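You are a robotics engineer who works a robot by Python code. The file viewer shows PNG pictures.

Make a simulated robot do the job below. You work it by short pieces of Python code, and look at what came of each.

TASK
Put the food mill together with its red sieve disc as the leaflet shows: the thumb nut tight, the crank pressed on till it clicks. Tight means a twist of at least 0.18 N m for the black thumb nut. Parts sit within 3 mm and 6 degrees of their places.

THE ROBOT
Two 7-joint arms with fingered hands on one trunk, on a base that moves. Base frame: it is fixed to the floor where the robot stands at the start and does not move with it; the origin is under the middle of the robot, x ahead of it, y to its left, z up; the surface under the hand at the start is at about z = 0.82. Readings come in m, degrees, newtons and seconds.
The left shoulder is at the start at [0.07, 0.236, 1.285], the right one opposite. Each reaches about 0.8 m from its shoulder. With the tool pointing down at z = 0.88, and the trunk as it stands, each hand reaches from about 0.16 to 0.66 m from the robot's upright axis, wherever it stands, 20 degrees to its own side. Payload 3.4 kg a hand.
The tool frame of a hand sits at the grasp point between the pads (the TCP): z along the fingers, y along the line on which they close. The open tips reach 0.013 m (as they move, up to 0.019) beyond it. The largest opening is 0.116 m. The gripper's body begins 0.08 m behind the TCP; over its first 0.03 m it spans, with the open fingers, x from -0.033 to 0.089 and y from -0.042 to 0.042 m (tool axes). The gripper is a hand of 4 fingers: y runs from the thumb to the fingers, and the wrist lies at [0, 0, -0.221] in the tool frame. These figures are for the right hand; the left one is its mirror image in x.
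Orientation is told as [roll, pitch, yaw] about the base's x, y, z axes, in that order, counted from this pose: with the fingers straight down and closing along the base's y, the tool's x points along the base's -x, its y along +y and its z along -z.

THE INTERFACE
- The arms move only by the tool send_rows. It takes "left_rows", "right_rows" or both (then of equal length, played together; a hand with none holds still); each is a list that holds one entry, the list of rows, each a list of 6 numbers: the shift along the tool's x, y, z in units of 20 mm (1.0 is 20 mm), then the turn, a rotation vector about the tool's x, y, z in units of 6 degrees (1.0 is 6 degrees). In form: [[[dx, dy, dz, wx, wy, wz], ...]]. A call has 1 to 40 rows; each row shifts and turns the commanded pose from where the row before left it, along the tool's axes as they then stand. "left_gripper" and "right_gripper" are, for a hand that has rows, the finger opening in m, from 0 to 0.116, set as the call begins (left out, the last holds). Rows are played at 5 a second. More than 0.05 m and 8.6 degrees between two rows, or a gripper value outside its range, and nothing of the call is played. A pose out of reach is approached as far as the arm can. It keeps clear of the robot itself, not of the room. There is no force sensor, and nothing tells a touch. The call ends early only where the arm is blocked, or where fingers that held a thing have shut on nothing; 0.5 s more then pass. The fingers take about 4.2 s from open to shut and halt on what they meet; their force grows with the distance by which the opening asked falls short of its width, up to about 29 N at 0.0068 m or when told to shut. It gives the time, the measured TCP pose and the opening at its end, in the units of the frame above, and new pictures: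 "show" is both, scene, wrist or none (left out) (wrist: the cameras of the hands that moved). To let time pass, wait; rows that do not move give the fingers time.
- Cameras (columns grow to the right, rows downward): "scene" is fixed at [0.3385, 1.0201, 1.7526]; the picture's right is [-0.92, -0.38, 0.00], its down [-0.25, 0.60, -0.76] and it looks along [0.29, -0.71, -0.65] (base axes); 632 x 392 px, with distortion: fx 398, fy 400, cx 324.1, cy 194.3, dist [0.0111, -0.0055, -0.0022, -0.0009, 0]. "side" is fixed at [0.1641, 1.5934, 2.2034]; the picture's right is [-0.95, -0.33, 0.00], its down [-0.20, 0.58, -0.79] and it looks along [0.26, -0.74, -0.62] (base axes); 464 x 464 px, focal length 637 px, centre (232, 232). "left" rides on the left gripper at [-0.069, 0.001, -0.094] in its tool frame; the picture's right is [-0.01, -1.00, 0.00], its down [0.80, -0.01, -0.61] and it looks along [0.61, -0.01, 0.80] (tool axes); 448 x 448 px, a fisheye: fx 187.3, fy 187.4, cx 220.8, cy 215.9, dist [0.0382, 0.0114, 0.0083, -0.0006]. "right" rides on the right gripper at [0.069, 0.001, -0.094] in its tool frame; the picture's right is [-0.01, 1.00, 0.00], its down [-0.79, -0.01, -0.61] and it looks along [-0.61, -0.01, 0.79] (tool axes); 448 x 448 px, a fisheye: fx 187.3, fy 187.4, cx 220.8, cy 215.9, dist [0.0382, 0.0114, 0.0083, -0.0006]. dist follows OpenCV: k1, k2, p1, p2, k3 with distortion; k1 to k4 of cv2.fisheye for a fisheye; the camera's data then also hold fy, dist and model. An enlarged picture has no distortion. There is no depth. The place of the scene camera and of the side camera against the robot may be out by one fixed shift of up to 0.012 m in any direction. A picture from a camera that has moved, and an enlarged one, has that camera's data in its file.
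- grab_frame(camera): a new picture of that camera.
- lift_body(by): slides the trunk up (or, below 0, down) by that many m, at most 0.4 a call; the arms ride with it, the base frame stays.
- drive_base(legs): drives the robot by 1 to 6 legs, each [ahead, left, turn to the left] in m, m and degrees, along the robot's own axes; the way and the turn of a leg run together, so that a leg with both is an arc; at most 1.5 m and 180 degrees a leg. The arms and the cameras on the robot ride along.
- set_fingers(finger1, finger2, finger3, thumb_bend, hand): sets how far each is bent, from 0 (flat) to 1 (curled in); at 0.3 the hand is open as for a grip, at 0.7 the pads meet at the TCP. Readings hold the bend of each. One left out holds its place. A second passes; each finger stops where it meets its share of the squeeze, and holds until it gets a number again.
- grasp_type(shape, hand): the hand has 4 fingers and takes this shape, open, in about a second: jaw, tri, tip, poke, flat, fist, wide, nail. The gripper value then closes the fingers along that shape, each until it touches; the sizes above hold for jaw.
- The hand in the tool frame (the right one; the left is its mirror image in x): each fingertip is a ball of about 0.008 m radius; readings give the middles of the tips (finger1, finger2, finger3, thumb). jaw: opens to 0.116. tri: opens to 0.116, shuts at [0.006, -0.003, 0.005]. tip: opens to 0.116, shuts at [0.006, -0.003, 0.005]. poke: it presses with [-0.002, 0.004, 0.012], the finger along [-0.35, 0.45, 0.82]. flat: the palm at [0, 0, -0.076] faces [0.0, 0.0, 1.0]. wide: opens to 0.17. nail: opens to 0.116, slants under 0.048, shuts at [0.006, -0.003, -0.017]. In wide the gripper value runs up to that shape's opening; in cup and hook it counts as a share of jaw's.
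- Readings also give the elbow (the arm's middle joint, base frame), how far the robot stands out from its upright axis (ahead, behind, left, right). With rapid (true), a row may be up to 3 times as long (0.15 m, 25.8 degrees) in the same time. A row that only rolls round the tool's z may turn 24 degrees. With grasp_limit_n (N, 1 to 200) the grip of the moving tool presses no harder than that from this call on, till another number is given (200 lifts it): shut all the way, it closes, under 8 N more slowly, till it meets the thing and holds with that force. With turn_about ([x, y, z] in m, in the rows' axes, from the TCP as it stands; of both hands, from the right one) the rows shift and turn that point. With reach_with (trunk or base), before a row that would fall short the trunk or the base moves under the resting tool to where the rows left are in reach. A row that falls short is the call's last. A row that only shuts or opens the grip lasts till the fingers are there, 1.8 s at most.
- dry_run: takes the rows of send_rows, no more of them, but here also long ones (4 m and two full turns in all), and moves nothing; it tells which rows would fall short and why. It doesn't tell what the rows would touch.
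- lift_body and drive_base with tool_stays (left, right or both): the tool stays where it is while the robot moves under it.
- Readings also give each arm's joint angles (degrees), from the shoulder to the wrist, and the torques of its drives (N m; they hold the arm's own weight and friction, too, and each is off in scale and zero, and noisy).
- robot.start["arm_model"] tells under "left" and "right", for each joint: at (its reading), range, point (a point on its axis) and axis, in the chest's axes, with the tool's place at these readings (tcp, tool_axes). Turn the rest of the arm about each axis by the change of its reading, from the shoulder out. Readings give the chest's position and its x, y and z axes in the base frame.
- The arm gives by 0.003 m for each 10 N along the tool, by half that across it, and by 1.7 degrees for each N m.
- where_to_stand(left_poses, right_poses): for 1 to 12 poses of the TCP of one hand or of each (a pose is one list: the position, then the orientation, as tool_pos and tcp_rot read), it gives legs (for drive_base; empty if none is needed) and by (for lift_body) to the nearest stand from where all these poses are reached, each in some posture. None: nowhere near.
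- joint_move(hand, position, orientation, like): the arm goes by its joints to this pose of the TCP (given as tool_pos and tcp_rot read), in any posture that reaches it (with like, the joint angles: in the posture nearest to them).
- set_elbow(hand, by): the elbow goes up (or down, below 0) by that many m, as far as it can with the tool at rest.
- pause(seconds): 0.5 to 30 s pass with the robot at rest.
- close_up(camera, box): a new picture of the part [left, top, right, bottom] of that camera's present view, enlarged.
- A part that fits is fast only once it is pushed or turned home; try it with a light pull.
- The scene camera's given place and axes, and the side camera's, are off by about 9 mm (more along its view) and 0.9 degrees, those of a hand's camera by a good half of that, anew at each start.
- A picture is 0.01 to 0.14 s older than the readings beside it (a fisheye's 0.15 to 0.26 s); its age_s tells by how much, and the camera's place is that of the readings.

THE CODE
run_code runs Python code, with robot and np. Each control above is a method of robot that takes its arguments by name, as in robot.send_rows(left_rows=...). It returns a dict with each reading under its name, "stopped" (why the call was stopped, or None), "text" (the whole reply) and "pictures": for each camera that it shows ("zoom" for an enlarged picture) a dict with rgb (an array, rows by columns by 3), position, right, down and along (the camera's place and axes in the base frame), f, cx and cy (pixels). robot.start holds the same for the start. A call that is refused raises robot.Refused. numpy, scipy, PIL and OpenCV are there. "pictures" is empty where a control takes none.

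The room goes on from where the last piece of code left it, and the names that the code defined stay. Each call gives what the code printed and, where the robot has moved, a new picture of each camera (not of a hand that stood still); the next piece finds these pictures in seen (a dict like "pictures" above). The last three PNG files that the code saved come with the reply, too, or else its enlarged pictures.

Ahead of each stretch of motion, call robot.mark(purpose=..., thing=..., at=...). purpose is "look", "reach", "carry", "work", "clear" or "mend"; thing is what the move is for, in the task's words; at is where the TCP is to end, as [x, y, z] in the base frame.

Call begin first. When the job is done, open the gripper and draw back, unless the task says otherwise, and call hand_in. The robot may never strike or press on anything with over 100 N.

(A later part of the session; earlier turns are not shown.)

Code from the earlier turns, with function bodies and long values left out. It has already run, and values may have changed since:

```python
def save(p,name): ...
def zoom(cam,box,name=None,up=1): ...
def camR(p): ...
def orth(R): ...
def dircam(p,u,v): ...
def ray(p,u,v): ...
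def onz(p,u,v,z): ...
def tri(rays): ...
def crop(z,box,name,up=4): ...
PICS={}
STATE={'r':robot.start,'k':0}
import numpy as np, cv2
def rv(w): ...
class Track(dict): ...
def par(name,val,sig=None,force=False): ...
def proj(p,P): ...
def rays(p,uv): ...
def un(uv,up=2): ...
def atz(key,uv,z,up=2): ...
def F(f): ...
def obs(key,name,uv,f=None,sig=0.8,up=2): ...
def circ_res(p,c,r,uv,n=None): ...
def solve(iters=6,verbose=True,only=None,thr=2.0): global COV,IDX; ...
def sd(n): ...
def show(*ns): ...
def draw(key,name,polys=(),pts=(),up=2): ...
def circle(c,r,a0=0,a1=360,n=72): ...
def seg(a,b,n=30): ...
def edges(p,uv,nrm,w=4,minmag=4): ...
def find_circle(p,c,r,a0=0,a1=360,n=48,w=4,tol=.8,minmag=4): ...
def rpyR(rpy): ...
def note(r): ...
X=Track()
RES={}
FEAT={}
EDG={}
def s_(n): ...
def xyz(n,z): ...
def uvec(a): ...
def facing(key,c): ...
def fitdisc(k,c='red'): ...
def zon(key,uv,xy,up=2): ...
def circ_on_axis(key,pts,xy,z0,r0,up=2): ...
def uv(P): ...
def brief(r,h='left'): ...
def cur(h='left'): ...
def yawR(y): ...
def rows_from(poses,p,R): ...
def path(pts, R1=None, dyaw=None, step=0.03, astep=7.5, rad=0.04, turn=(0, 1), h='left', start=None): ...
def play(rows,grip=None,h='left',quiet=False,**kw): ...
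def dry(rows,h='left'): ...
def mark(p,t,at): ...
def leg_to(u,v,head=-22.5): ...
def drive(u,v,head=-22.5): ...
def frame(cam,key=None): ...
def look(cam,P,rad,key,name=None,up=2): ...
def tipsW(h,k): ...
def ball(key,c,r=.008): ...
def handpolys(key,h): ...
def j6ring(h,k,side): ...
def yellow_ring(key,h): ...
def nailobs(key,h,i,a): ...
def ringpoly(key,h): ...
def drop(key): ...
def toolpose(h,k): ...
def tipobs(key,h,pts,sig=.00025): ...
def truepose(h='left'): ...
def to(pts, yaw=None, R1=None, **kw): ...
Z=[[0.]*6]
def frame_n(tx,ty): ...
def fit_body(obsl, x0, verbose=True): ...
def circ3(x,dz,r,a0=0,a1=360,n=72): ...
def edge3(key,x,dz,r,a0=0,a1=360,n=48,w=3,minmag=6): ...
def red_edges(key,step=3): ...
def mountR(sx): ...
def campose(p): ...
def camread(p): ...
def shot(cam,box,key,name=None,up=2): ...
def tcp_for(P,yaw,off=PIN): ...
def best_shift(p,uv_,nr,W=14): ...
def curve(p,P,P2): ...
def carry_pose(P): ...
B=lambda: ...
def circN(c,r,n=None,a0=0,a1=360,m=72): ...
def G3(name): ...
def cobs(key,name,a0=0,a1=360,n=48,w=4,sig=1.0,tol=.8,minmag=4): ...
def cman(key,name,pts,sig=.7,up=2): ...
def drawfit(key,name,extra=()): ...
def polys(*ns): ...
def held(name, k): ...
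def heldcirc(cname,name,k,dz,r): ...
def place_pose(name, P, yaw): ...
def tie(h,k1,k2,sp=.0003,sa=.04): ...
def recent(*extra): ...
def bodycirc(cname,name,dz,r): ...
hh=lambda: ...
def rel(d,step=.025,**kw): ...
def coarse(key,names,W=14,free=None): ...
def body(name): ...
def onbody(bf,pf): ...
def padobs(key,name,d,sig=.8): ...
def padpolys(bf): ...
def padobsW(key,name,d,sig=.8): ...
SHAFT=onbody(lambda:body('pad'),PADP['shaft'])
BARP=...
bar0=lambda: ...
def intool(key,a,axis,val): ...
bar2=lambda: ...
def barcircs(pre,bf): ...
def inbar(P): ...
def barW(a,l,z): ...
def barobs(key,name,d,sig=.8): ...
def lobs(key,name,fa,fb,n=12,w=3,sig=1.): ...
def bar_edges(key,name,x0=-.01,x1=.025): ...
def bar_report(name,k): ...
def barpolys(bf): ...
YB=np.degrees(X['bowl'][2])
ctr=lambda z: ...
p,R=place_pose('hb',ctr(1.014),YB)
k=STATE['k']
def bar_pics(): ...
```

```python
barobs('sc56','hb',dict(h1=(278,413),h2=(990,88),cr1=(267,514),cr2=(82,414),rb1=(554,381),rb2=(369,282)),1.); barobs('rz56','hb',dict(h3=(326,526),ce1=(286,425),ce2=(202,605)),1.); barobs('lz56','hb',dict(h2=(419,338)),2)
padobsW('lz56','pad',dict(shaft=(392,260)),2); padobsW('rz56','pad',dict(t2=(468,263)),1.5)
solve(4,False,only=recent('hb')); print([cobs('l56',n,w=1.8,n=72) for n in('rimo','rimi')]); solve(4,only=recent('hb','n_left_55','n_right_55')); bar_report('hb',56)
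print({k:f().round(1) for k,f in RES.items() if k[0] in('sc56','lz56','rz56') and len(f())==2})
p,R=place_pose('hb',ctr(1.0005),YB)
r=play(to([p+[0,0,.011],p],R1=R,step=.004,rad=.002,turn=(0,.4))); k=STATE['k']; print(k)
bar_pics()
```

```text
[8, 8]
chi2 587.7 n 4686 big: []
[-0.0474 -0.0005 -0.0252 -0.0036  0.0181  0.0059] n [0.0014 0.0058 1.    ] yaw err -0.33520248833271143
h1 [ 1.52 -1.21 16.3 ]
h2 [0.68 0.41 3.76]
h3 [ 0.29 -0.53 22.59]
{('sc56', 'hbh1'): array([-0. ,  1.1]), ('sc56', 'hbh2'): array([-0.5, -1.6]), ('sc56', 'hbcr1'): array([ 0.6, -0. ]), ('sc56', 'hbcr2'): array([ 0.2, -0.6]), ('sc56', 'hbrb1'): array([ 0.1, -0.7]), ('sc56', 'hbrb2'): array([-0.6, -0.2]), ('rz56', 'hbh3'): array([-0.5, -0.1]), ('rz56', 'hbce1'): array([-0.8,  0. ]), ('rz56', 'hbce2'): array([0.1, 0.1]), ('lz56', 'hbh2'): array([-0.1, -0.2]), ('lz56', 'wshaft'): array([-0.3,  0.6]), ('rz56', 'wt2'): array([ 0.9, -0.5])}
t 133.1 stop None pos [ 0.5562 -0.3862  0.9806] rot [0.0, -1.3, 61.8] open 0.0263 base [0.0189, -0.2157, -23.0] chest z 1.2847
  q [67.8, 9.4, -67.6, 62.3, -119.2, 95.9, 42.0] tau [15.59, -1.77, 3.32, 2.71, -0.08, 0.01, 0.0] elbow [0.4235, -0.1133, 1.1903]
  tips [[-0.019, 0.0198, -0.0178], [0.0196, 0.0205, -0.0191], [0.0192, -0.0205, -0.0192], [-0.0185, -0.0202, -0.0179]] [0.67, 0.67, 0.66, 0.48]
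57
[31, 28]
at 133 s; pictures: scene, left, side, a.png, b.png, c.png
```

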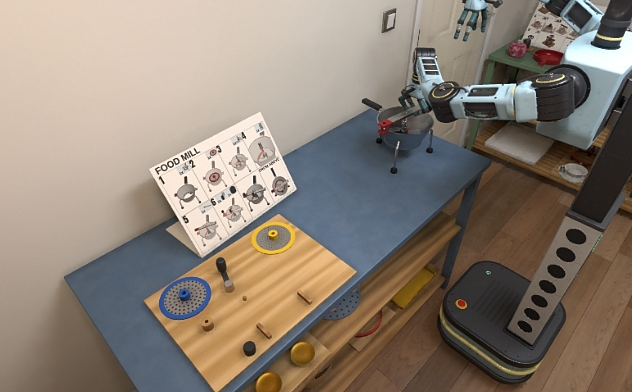

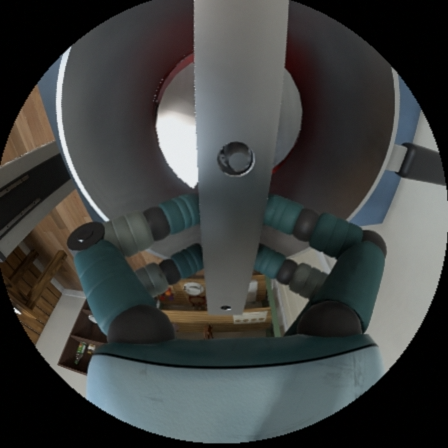

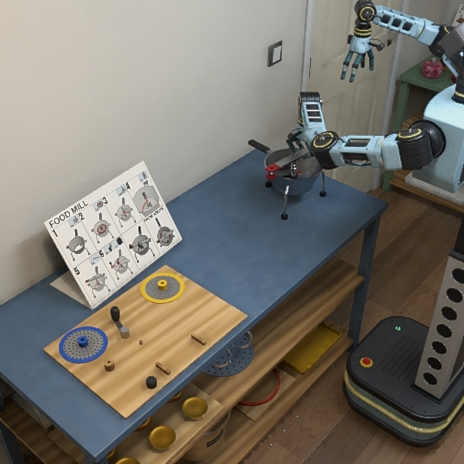

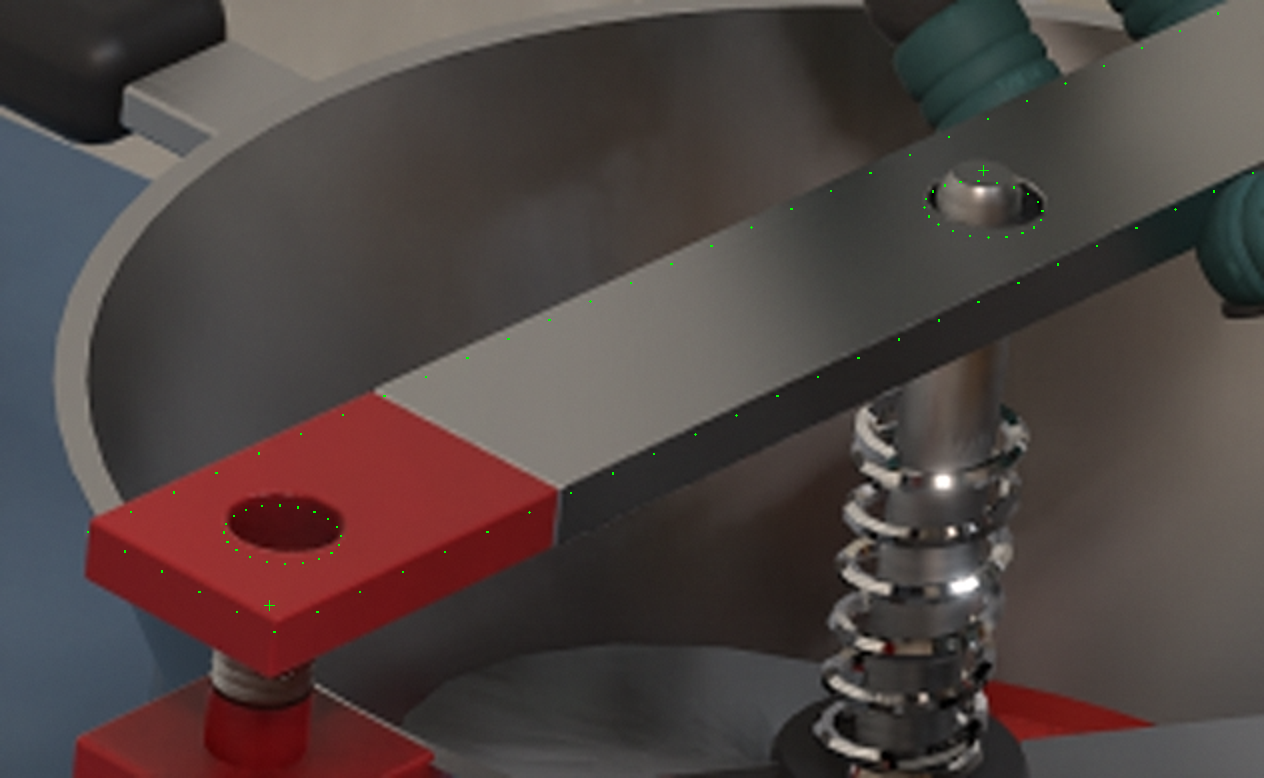

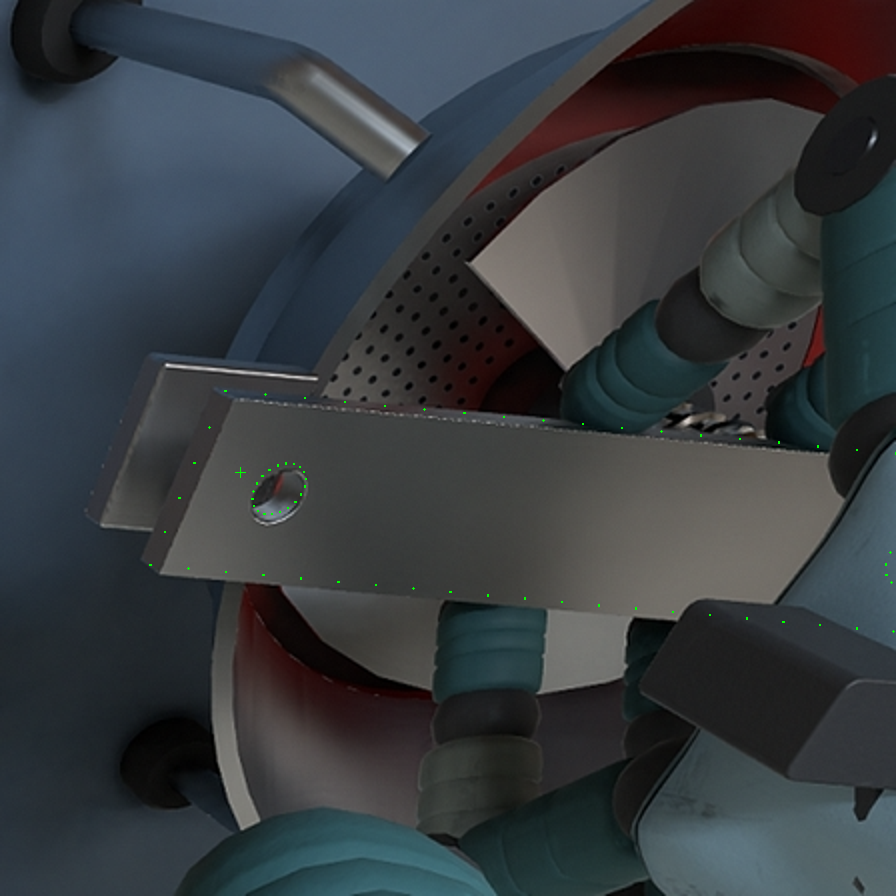

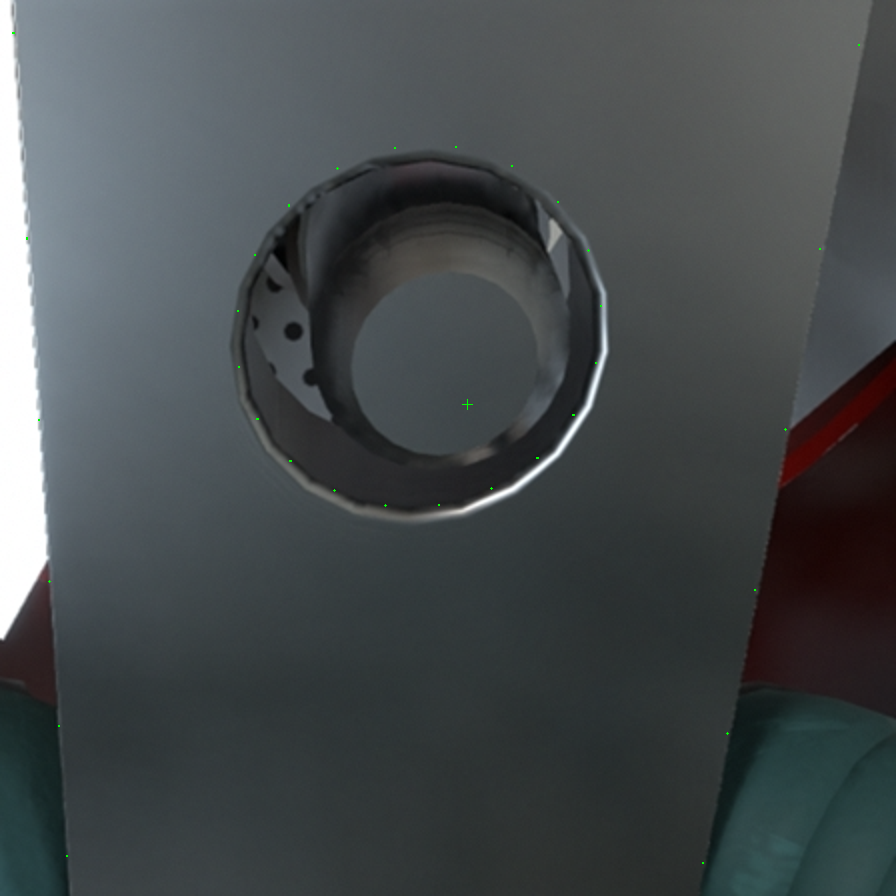

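```python
barobs('sc57','hb',dict(h1=(285,522),cr1=(277,620),cr2=(91,520),rb1=(558,491),rb2=(375,391)),1.); barobs('rz57','hb',dict(h3=(279,496),ce1=(236,398),ce2=(159,573)),1.); barobs('lz57','hb',dict(h2=(419,338)),2)
padobsW('lz57','pad',dict(shaft=(446,364)),2); padobsW('rz57','pad',dict(t2=(468,263)),1.5); padobsW('sc57','pad',dict(shaft=(981,172)),1)
solve(4,False,only=recent('hb')); print([cobs('l57',n,w=1.8,n=72) for n in('rimo','rimi')]); solve(4,only=recent('hb','n_left_55','n_left_56')); bar_report('hb',57)
print({k:f().round(1) for k,f in RES.items() if k[0] in('sc57','lz57','rz57') and len(f())==2})
```

```text
[5, 5]
chi2 608.0 n 4787 big: []
[-0.0474 -0.0005 -0.0252 -0.0014  0.0189  0.0058] n [-0.0007 -0.0043  1.    ] yaw err 0.06087094575364772
h1 [-0.68 -0.63  3.01]
h2 [ -0.79   0.6  -10.73]
h3 [-0.45 -0.75  6.91]
{('sc57', 'hbh1'): array([0.1, 0.3]), ('sc57', 'hbcr1'): array([0. , 0.4]), ('sc57', 'hbcr2'): array([-0.1,  0. ]), ('sc57', 'hbrb1'): array([ 0.5, -1.5]), ('sc57', 'hbrb2'): array([-1.4, -0.3]), ('rz57', 'hbh3'): array([-1.4, -0.5]), ('rz57', 'hbce1'): array([-0.6, -0. ]), ('rz57', 'hbce2'): array([ 0.3, -0.3]), ('lz57', 'hbh2'): array([-0.2, -0.4]), ('lz57', 'wshaft'): array([0.8, 0.9]), ('rz57', 'wt2'): array([ 1. , -0.5]), ('sc57', 'wshaft'): array([ 1.3, -0.9])}
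at 133 s; pictures: none, as the robot has not moved
```

```python
tgt=lambda z:np.r_[X['bowl'][:2]+[0,-.00035],z+.0077]
p,R=place_pose('hb',tgt(.9915),YB)
t,R0=truepose(); c,_=held('hb',57); d=tgt(.9915)-c
r=play(path([t+d*[1,1,0]-[0,0,.0012],t+d],start=(t,R0),step=.0025,rad=.001)); k=STATE['k']; print(k)
bar_pics()
```

```text
t 134.4 stop None pos [ 0.5573 -0.387   0.9724] rot [0.1, -1.5, 61.9] open 0.0263 base [0.0189, -0.2157, -23.0] chest z 1.2847
  q [67.3, 9.3, -68.0, 61.6, -119.5, 94.9, 41.6] tau [15.52, -1.88, 3.15, 2.13, -0.06, 0.0, 0.0] elbow [0.4234, -0.1131, 1.1908]
  tips [[-0.019, 0.0198, -0.0178], [0.0196, 0.0205, -0.0191], [0.0192, -0.0205, -0.0192], [-0.0185, -0.0202, -0.0179]] [0.67, 0.67, 0.66, 0.48]
58
[32, 35]
at 134 s; pictures: scene, left, side, a.png, b.png, c.png
```

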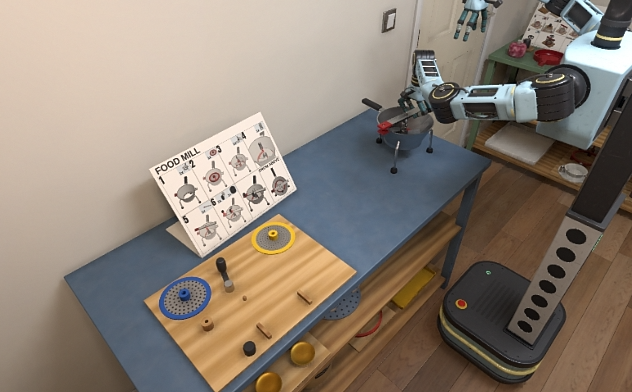

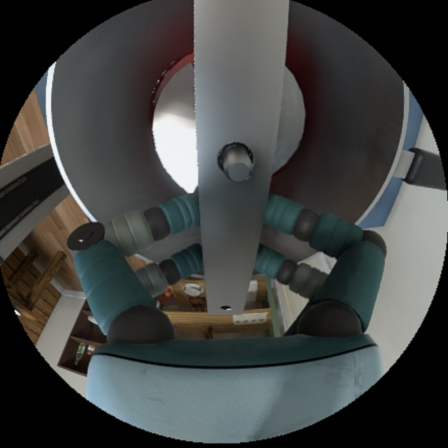

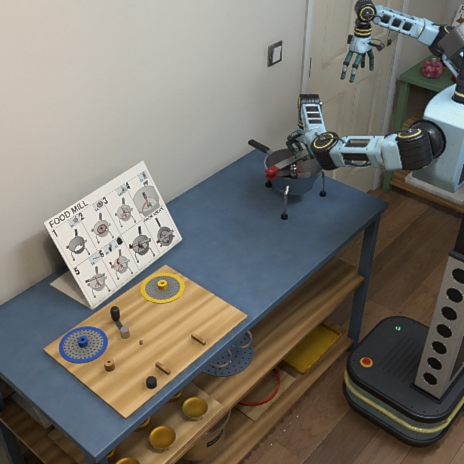

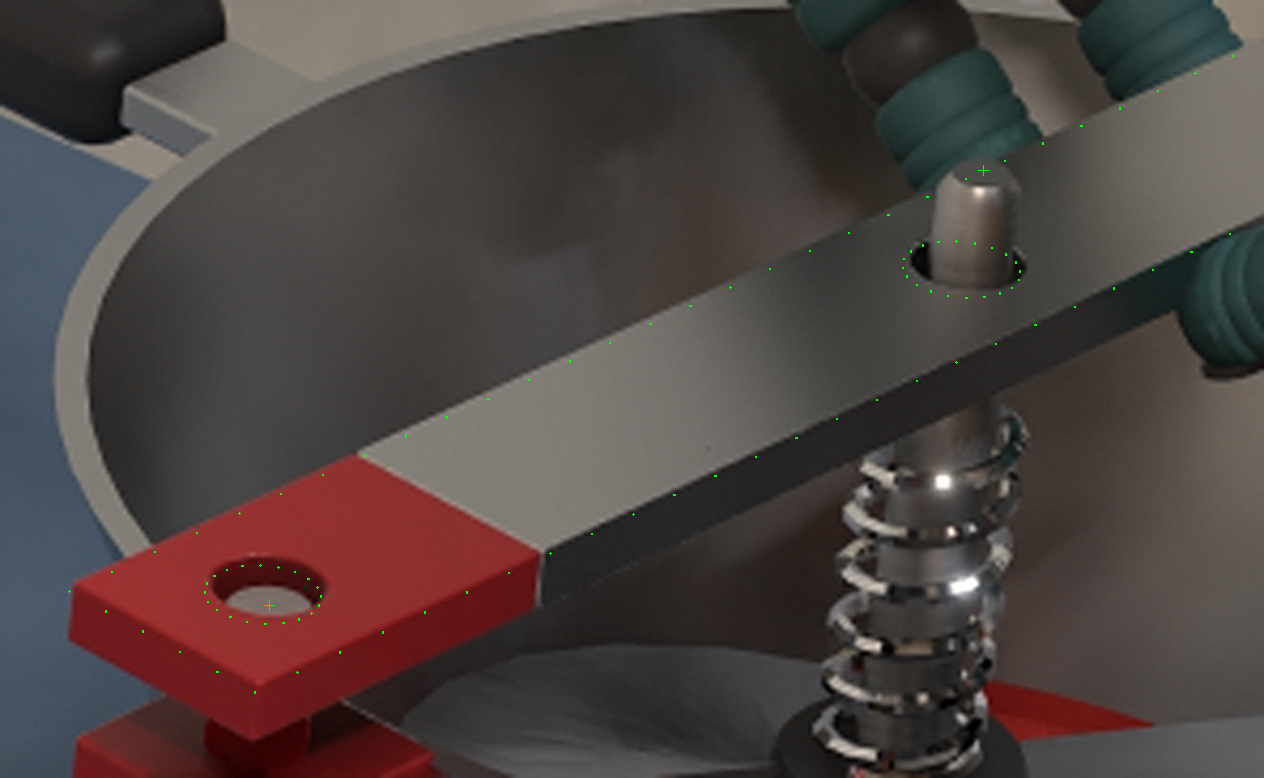

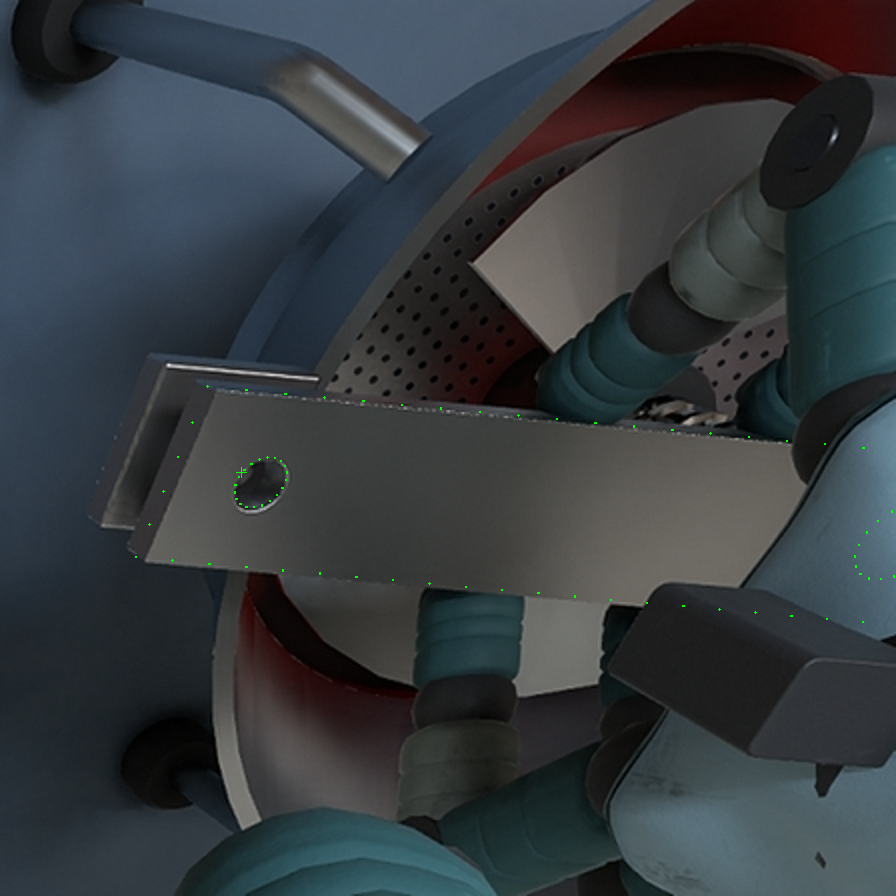

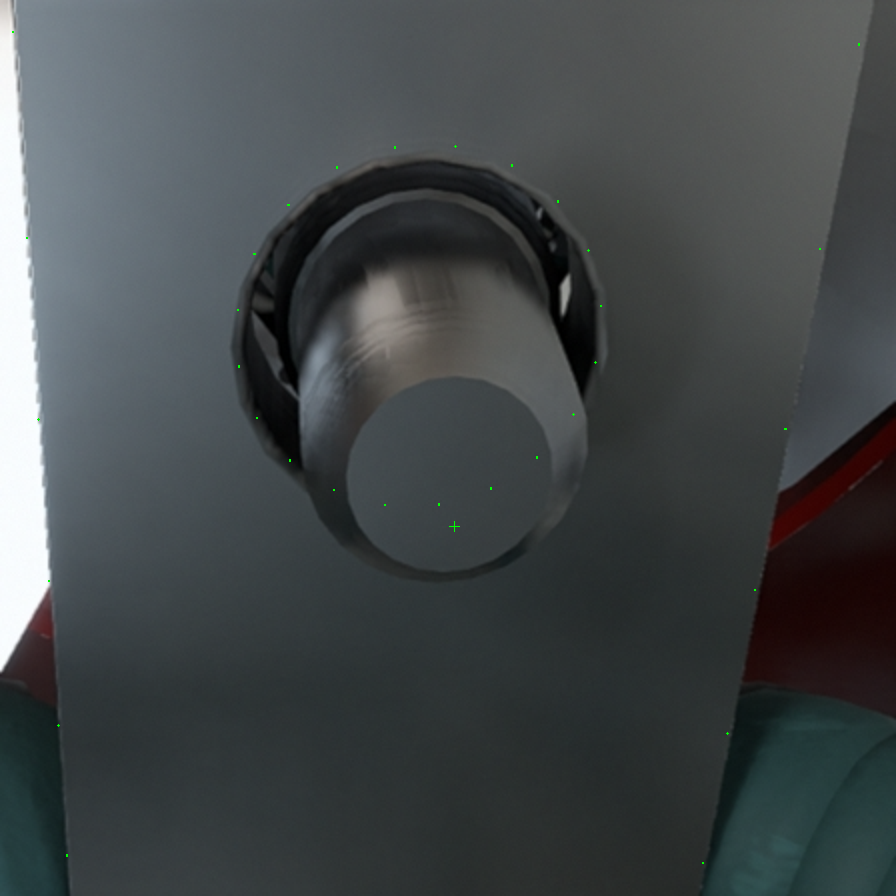

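```python
r=play(rel([0,0,-.013],step=.0035)); k=STATE['k']; print(k)
bar_pics()
```

```text
t 135.6 stop None pos [ 0.5553 -0.3872  0.9608] rot [-0.2, -1.3, 61.8] open 0.0264 base [0.0189, -0.2157, -23.0] chest z 1.2844
  q [66.3, 9.1, -68.6, 60.8, -120.0, 93.3, 41.2] tau [12.74, -2.51, 2.31, 1.84, 0.28, 0.01, 0.01] elbow [0.4199, -0.1131, 1.1838]
  tips [[-0.0191, 0.02, -0.0187], [0.0196, 0.0205, -0.0191], [0.0192, -0.0205, -0.0192], [-0.0189, -0.0208, -0.0179]] [0.67, 0.67, 0.66, 0.48]
59
[32, 32]
at 136 s; pictures: scene, left, side, a.png, b.png, c.png
```

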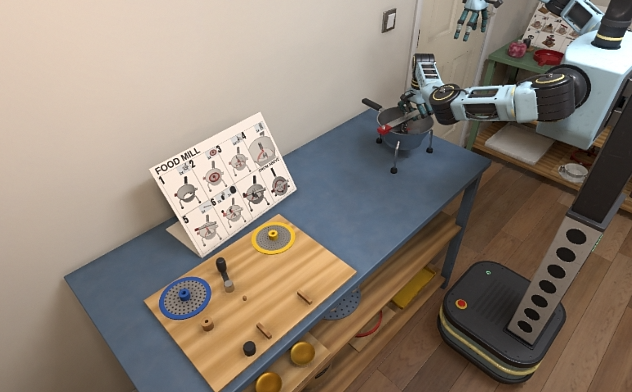

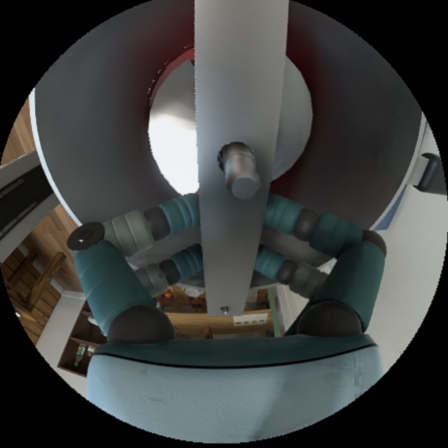

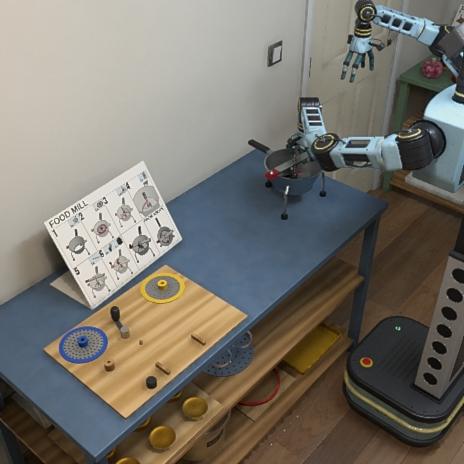

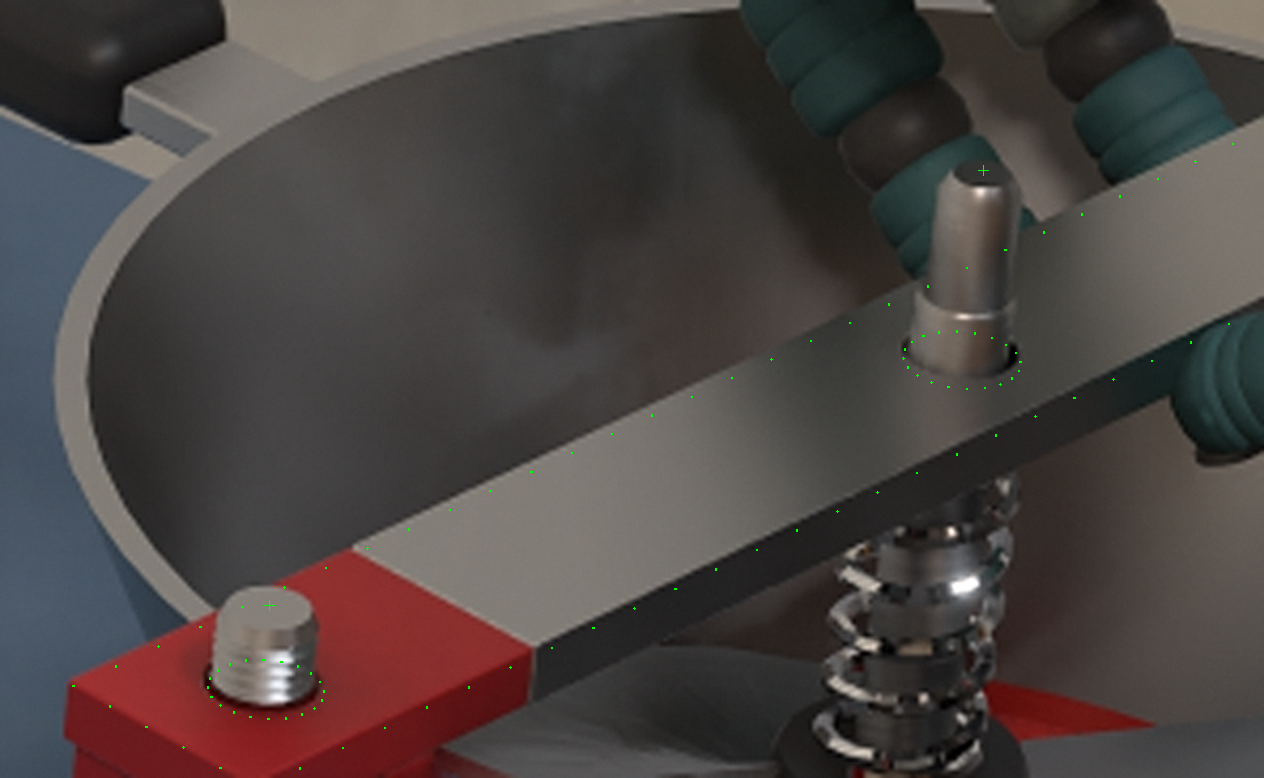

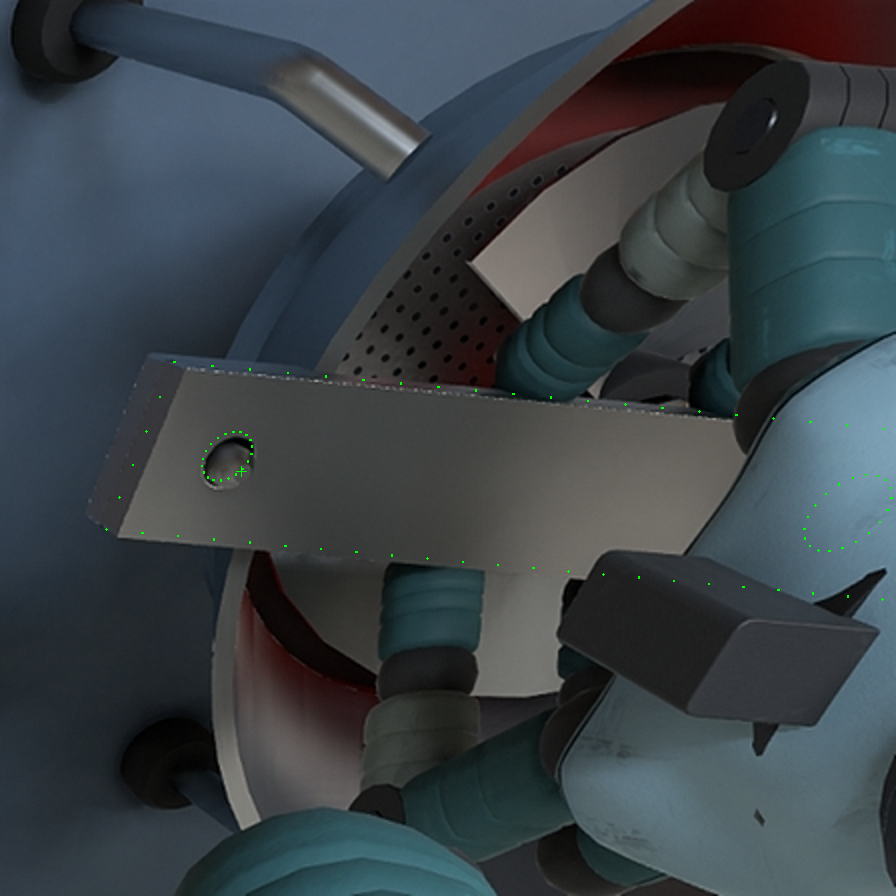

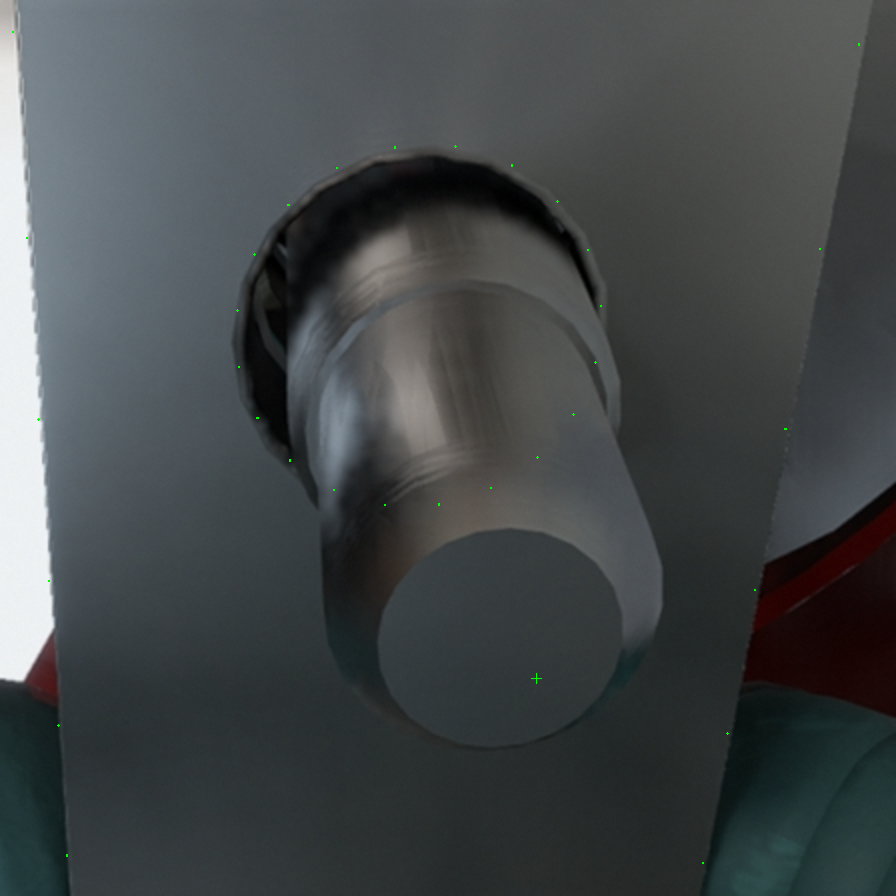

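```python
import inspect
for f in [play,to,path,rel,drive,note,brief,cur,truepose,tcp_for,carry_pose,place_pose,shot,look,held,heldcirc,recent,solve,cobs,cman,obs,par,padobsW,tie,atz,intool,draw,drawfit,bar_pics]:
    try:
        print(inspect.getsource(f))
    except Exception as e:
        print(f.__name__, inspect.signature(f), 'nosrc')
print(cur())
```

```text
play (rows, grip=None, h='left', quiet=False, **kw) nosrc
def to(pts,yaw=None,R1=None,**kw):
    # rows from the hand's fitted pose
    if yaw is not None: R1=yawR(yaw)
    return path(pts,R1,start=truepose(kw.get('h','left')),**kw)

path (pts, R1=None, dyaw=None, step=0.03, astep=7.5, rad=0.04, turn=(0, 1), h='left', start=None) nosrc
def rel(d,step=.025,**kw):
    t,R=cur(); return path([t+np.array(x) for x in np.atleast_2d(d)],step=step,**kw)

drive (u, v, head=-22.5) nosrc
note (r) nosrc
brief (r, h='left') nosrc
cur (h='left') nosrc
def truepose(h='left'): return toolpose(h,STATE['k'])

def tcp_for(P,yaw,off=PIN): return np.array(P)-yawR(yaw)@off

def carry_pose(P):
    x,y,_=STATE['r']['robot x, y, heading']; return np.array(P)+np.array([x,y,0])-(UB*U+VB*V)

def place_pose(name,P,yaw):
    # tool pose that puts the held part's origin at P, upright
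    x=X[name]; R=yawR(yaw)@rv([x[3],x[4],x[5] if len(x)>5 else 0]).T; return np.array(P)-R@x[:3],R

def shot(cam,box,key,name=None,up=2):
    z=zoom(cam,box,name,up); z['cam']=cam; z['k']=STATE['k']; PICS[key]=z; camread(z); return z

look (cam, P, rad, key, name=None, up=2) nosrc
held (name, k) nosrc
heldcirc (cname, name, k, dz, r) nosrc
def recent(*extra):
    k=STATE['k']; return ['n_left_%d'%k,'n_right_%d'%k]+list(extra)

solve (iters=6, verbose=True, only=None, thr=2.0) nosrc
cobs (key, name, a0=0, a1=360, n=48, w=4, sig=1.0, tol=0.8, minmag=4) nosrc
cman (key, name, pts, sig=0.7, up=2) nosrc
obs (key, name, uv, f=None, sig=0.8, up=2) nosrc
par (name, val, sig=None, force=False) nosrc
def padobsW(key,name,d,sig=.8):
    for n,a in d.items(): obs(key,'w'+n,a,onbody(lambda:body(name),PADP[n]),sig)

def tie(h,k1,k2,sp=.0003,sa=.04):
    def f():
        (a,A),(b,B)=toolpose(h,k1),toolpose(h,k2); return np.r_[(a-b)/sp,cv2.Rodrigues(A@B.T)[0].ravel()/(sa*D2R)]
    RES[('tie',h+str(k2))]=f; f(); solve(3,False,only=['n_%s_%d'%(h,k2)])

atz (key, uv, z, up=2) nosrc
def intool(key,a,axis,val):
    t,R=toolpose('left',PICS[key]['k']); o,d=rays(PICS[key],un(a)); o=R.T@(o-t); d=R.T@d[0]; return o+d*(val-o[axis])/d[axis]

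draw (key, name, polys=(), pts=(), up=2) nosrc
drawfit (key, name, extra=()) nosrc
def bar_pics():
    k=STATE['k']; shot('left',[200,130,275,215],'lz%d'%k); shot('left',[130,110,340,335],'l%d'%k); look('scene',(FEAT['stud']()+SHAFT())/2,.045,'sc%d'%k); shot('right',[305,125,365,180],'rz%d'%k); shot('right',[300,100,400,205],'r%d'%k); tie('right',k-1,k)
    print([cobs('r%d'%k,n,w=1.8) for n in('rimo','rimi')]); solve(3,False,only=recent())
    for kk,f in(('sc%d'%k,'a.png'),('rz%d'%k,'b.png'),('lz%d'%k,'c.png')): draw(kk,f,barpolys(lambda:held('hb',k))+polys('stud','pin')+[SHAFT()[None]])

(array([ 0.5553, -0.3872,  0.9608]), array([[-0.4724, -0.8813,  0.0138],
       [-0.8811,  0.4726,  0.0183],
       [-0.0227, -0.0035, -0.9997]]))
at 136 s; pictures: none, as the robot has not moved
```

```python
t,R=truepose()
mark('clear','bar',[t[0],t[1],1.07])
r=play(Z*2,grip=.042)
r=play(to([t+[0,0,.04],[t[0],t[1],1.075]],yaw=61.8,step=.02,turn=(.35,1)))
k=STATE['k']
look('scene',(FEAT['stud']()+FEAT['pin']())/2,.14,'sc%d'%k,'a.png'); shot('right',[300,100,400,205],'r%d'%k,'b.png'); shot('left',[130,90,330,290],'l%d'%k,'c.png')
```

```text
t 136.9 stop None pos [ 0.5565 -0.3875  0.9584] rot [0.0, -1.6, 61.9] open 0.042 base [0.0188, -0.2157, -23.0] chest z 1.2857
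  q [66.2, 8.9, -68.8, 60.5, -120.1, 93.2, 41.2] tau [15.47, -1.43, 3.11, 2.48, 0.01, 0.04, 0.02] elbow [0.4214, -0.1119, 1.1846]
  tips [[-0.0191, 0.027, -0.0157], [0.018, 0.0273, -0.0152], [0.0188, -0.027, -0.0142], [-0.0186, -0.0261, -0.0154]] [0.6, 0.6, 0.6, 0.48]
t 138.8 stop None pos [ 0.5546 -0.3856  1.0754] rot [-0.2, 0.0, 61.9] open 0.0416 base [0.0189, -0.2157, -23.0] chest z 1.2857
  q [75.7, 11.0, -63.3, 66.9, -113.3, 105.1, 44.1] tau [16.13, -1.43, 3.42, 1.34, 0.09, 0.1, -0.03] elbow [0.4335, -0.1073, 1.2302]
  tips [[-0.0191, 0.027, -0.0157], [0.018, 0.0273, -0.0152], [0.0188, -0.027, -0.0142], [-0.0186, -0.0261, -0.0154]] [0.6, 0.6, 0.6, 0.48]
at 139 s; pictures: scene, left, side, a.png, b.png, c.png
```

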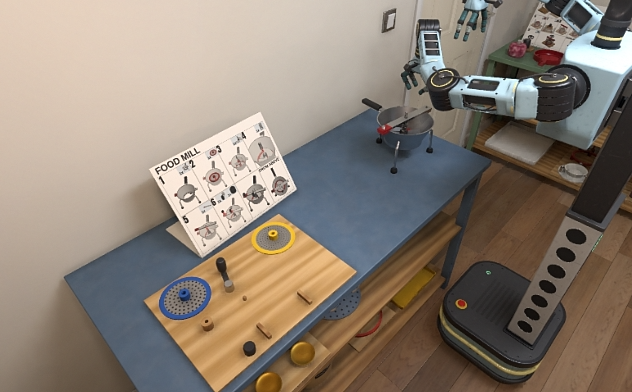

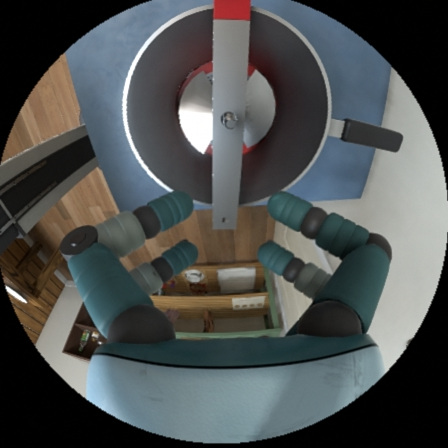

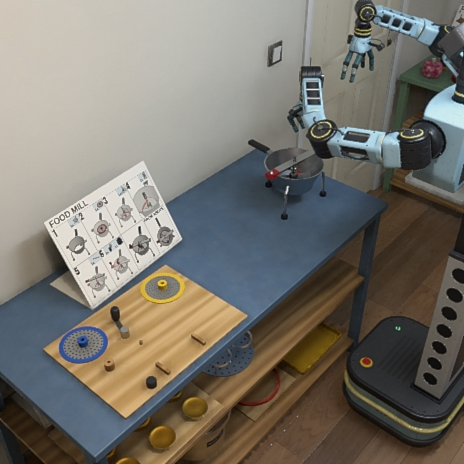

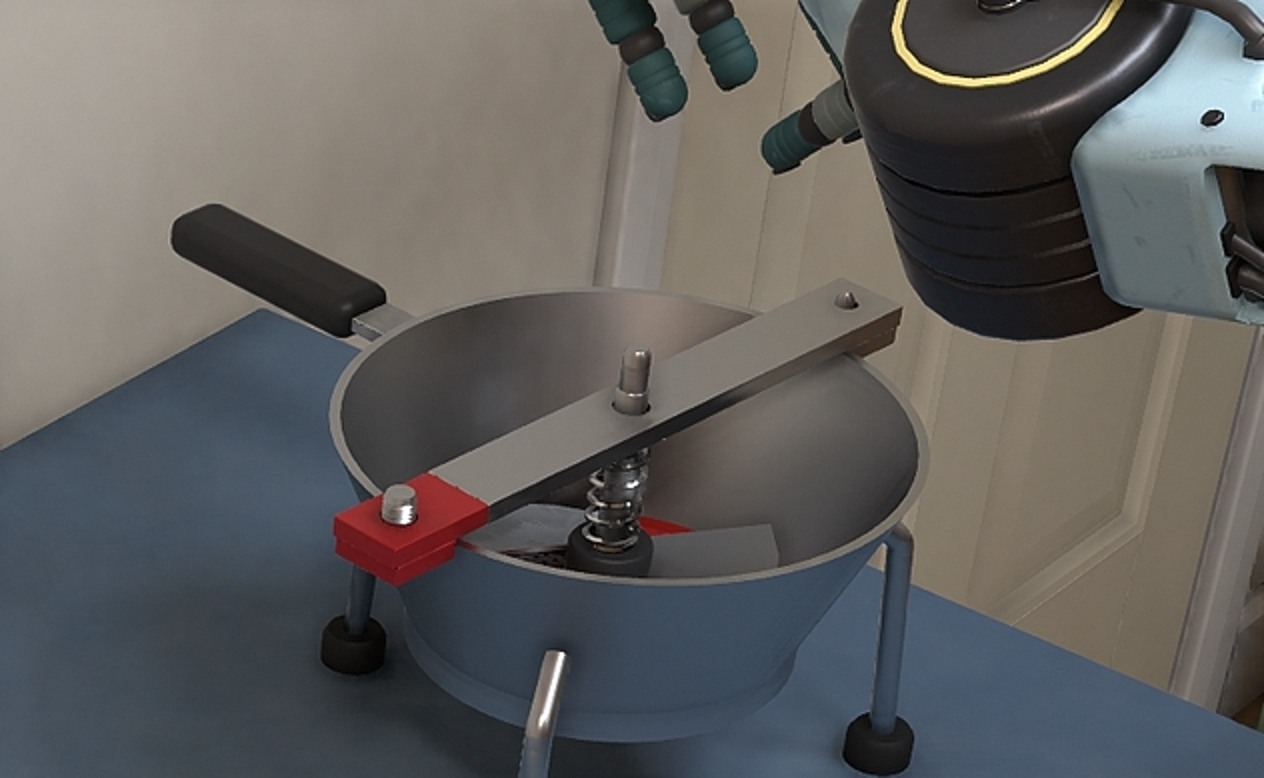

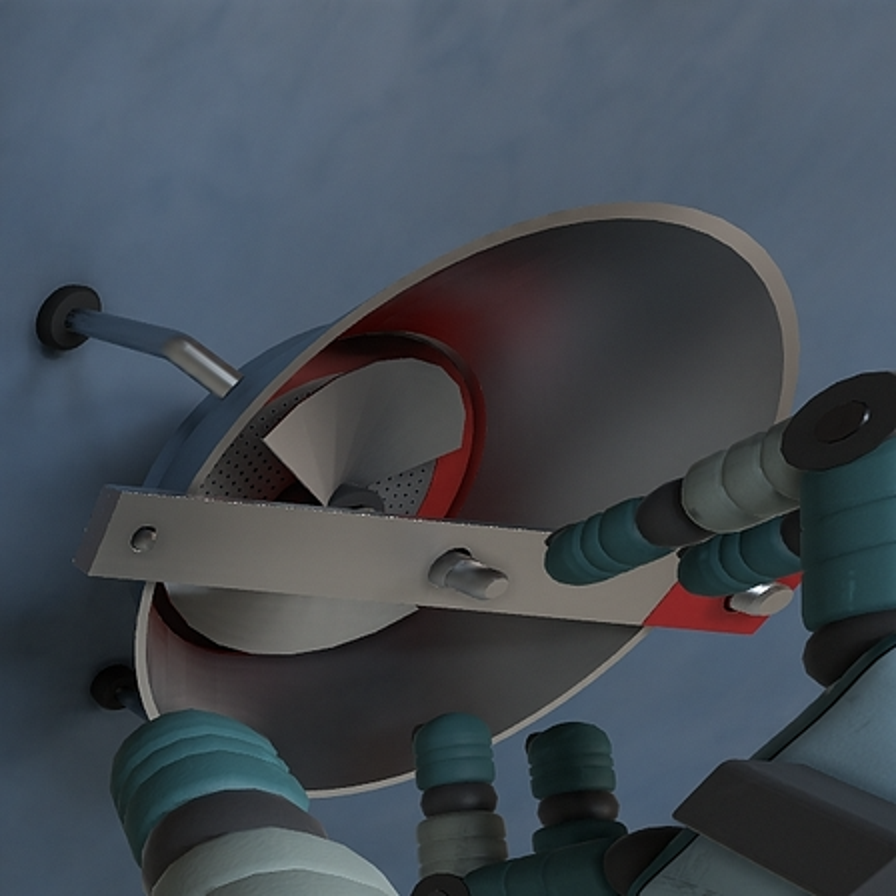

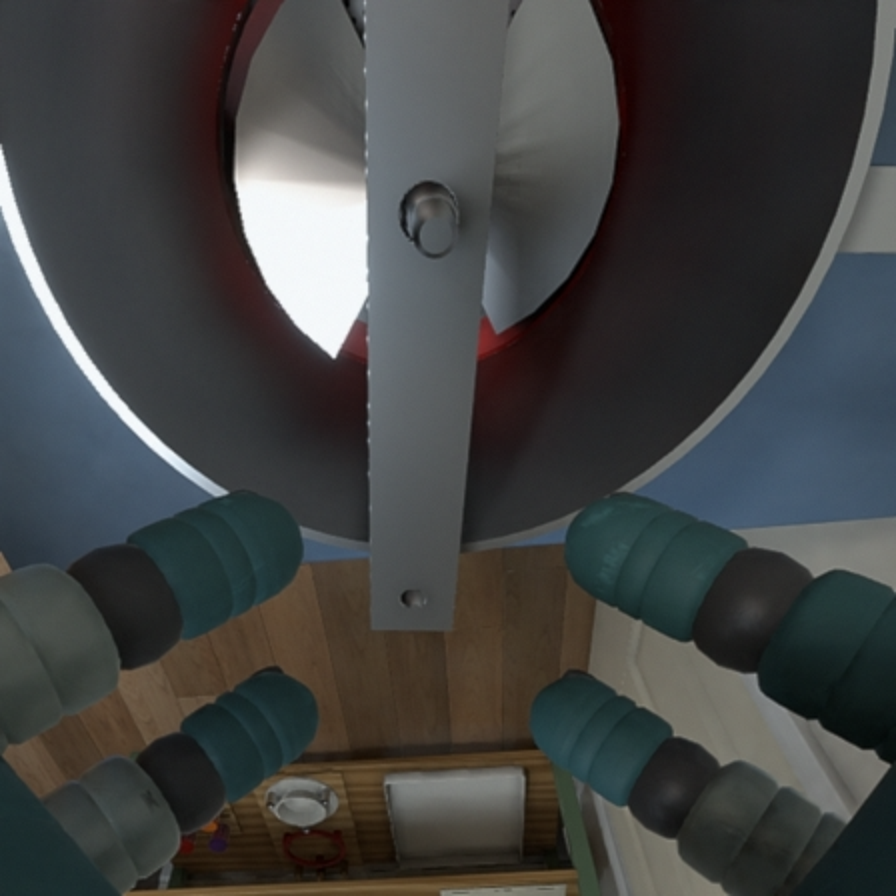

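```python
shot('scene',[205,150,300,245],'lf2','a.png')
look('scene',[.716,.618,.84],.045,'nutS','b.png')
look('scene',[.88,.46,.85],.065,'crS','c.png')
print({k:np.round(v,4) for k,v in X.items() if not k.startswith('n_')})
```

```text
{'cam_scene': array([-0.011 , -0.0041,  0.0215,  0.0004, -0.0008,  0.0101]), 'cam_side': array([-0.0028, -0.0012,  0.0205,  0.0026,  0.0084,  0.0049]), 'cam_left': array([-0.0042, -0.003 , -0.0016, -0.0037, -0.0041, -0.0008]), 'cam_right': array([-0.0009, -0.0073,  0.0071, -0.0025, -0.0118,  0.0006]), 'stud': array([ 0.6558, -0.2542,  0.98  ]), 'pin': array([ 0.5384, -0.4614,  0.98  ]), 'rl1': array([ 0.6669, -0.2179,  0.98  ]), 'rl2': array([ 0.6416, -0.2067,  0.98  ]), 'rl3': array([ 0.6283, -0.2319,  0.98  ]), 'gl1': array([ 0.5149, -0.4439,  0.98  ]), 'gl2': array([ 0.5253, -0.4209,  0.98  ]), 'bh1': array([0.9054, 0.3893, 0.85  ]), 'bh2': array([0.7921, 0.4254, 0.85  ]), 'bh3': array([0.6791, 0.4614, 0.85  ]), 'bc3': array([0.6921, 0.4653, 0.8366]), 'bc4': array([0.6827, 0.437 , 0.8363]), 'crank': array([0.8538, 0.4662, 0.8549]), 'hub': array([0.6562, 0.3475, 0.85  ]), 'spring': array([0.8044, 0.4947, 0.8734]), 'shaft': array([0.9088, 0.5436, 0.85  ]), 'bluehub': array([0.9655, 0.569 , 0.85  ]), 't1': array([0.8578, 0.5674, 0.85  ]), 't2': array([0.8138, 0.5688, 0.85  ]), 't3': array([0.8401, 0.6893, 0.85  ]), 't4': array([0.9136, 0.6462, 0.85  ]), 'nut': array([0.716, 0.618, 0.85 ]), 'bowl': array([ 0.5786, -0.3464,  1.073 ]), 'L': array([0.1201]), 'z_stud': array([0.9977]), 'z_pin': array([0.9928]), 'z_rim': array([0.9787]), 'r_rimo': array([0.1081]), 'r_rimi': array([0.104]), 'z_seat': array([0.8942]), 'r_seat': array([0.061]), 'bar': array([ 0.8154,  0.409 , -0.3176]), 'z_bar': array([0.8368]), 'r_bh1': array([0.0067]), 'r_bh2':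 array([0.007]), 'r_bh3': array([0.0043]), 'red': array([0.6727, 0.343 ]), 'blue': array([0.9576, 0.5499]), 'z_hub': array([0.851]), 'z_disc': array([0.8323]), 'r_disc': array([0.0685]), 'r_ring': array([0.0554]), 'r_hub': array([0.014]), 'r_ch': array([0.0064]), 'knob': array([0.9127, 0.4322, 0.8798]), 'b_1': array([ 0.0005, -0.0005,  0.0001]), 'nail': array([0.0068, 0.0019]), 'wr': array([0.0336, 0.0002, 0.0001]), 'r_wr': array([0.022]), 'ring7': array([-0.152,  0.031]), 'ring7xy': array([0., 0.]), 'r_tip': array([0.0074]), 'f_left_2': array([0.0301, 0.0046]), 'red2': array([0.6948, 0.2998]), 'f_left_4': array([0.0053, 0.0038]), 'b_2': array([ 0.0004, -0.0007, -0.001 ]), 'hd': array([-0.0193,  0.0008,  0.0159,  0.0003, -0.002 ]), 'hd2': array([-0.0194,  0.0007,  0.0159,  0.0049, -0.002 ]), 'disc': array([ 0.5789, -0.3472,  0.8978, -0.0021,  0.0012]), 'r_stud': array([0.005]), 'b_3': array([ 0.0001, -0.0003, -0.0001]), 'z_ph': array([0.868]), 'r_ph': array([0.015]), 'r_st': array([0.0036]), 'r_sh': array([0.0058]), 'z_sho': array([0.933]), 'pad0': array([ 0.849 ,  0.6004,  0.867 , -0.0016, -0.0023, -0.    ]), 'p_lo': array([ 0.0082, -0.0616, -0.0295]), 'p_hi': array([-0.0493, -0.0377, -0.0008]), 'p_h': array([0.0794]), 'b_4': array([-0.0003, -0.0003, -0.0001]), 'hp': array([-0.0201, -0.0014,  0.0367,  0.0332, -0.0141,  1.7885]), 'p_pin': array([-0.0301]), 'pad': array([ 0.5789, -0.3477,  0.9315, -0.0002, -0.0005, -0.0963]), 'b_5': array([-0.    ,  0.0004,  0.001 ]), 'r_spr': array([0.0107]), 'r_ct': array([0.011]), 'b_6': array([0.    , 0.0004, 0.0004]), 'hs': array([-0.0193,  0.0001,  0.0382,  0.0037,  0.0089]), 'b_7': array([ 0.0003,  0.0004, -0.0003]), 'bdim': array([0.0148, 0.1368, 0.0902]), 'yellow': array([0.8384, 0.2635]), 'bar2': array([ 0.8154,  0.409 , -0.3178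]), 'hb': array([-0.0474, -0.0005, -0.0252, -0.0014,  0.0189,  0.0058]), 'b_8': array([-0.0002, -0.0003,  0.0009]), 'b_l2': array([0.1346])}
at 139 s; pictures: a.png, b.png, c.png
```

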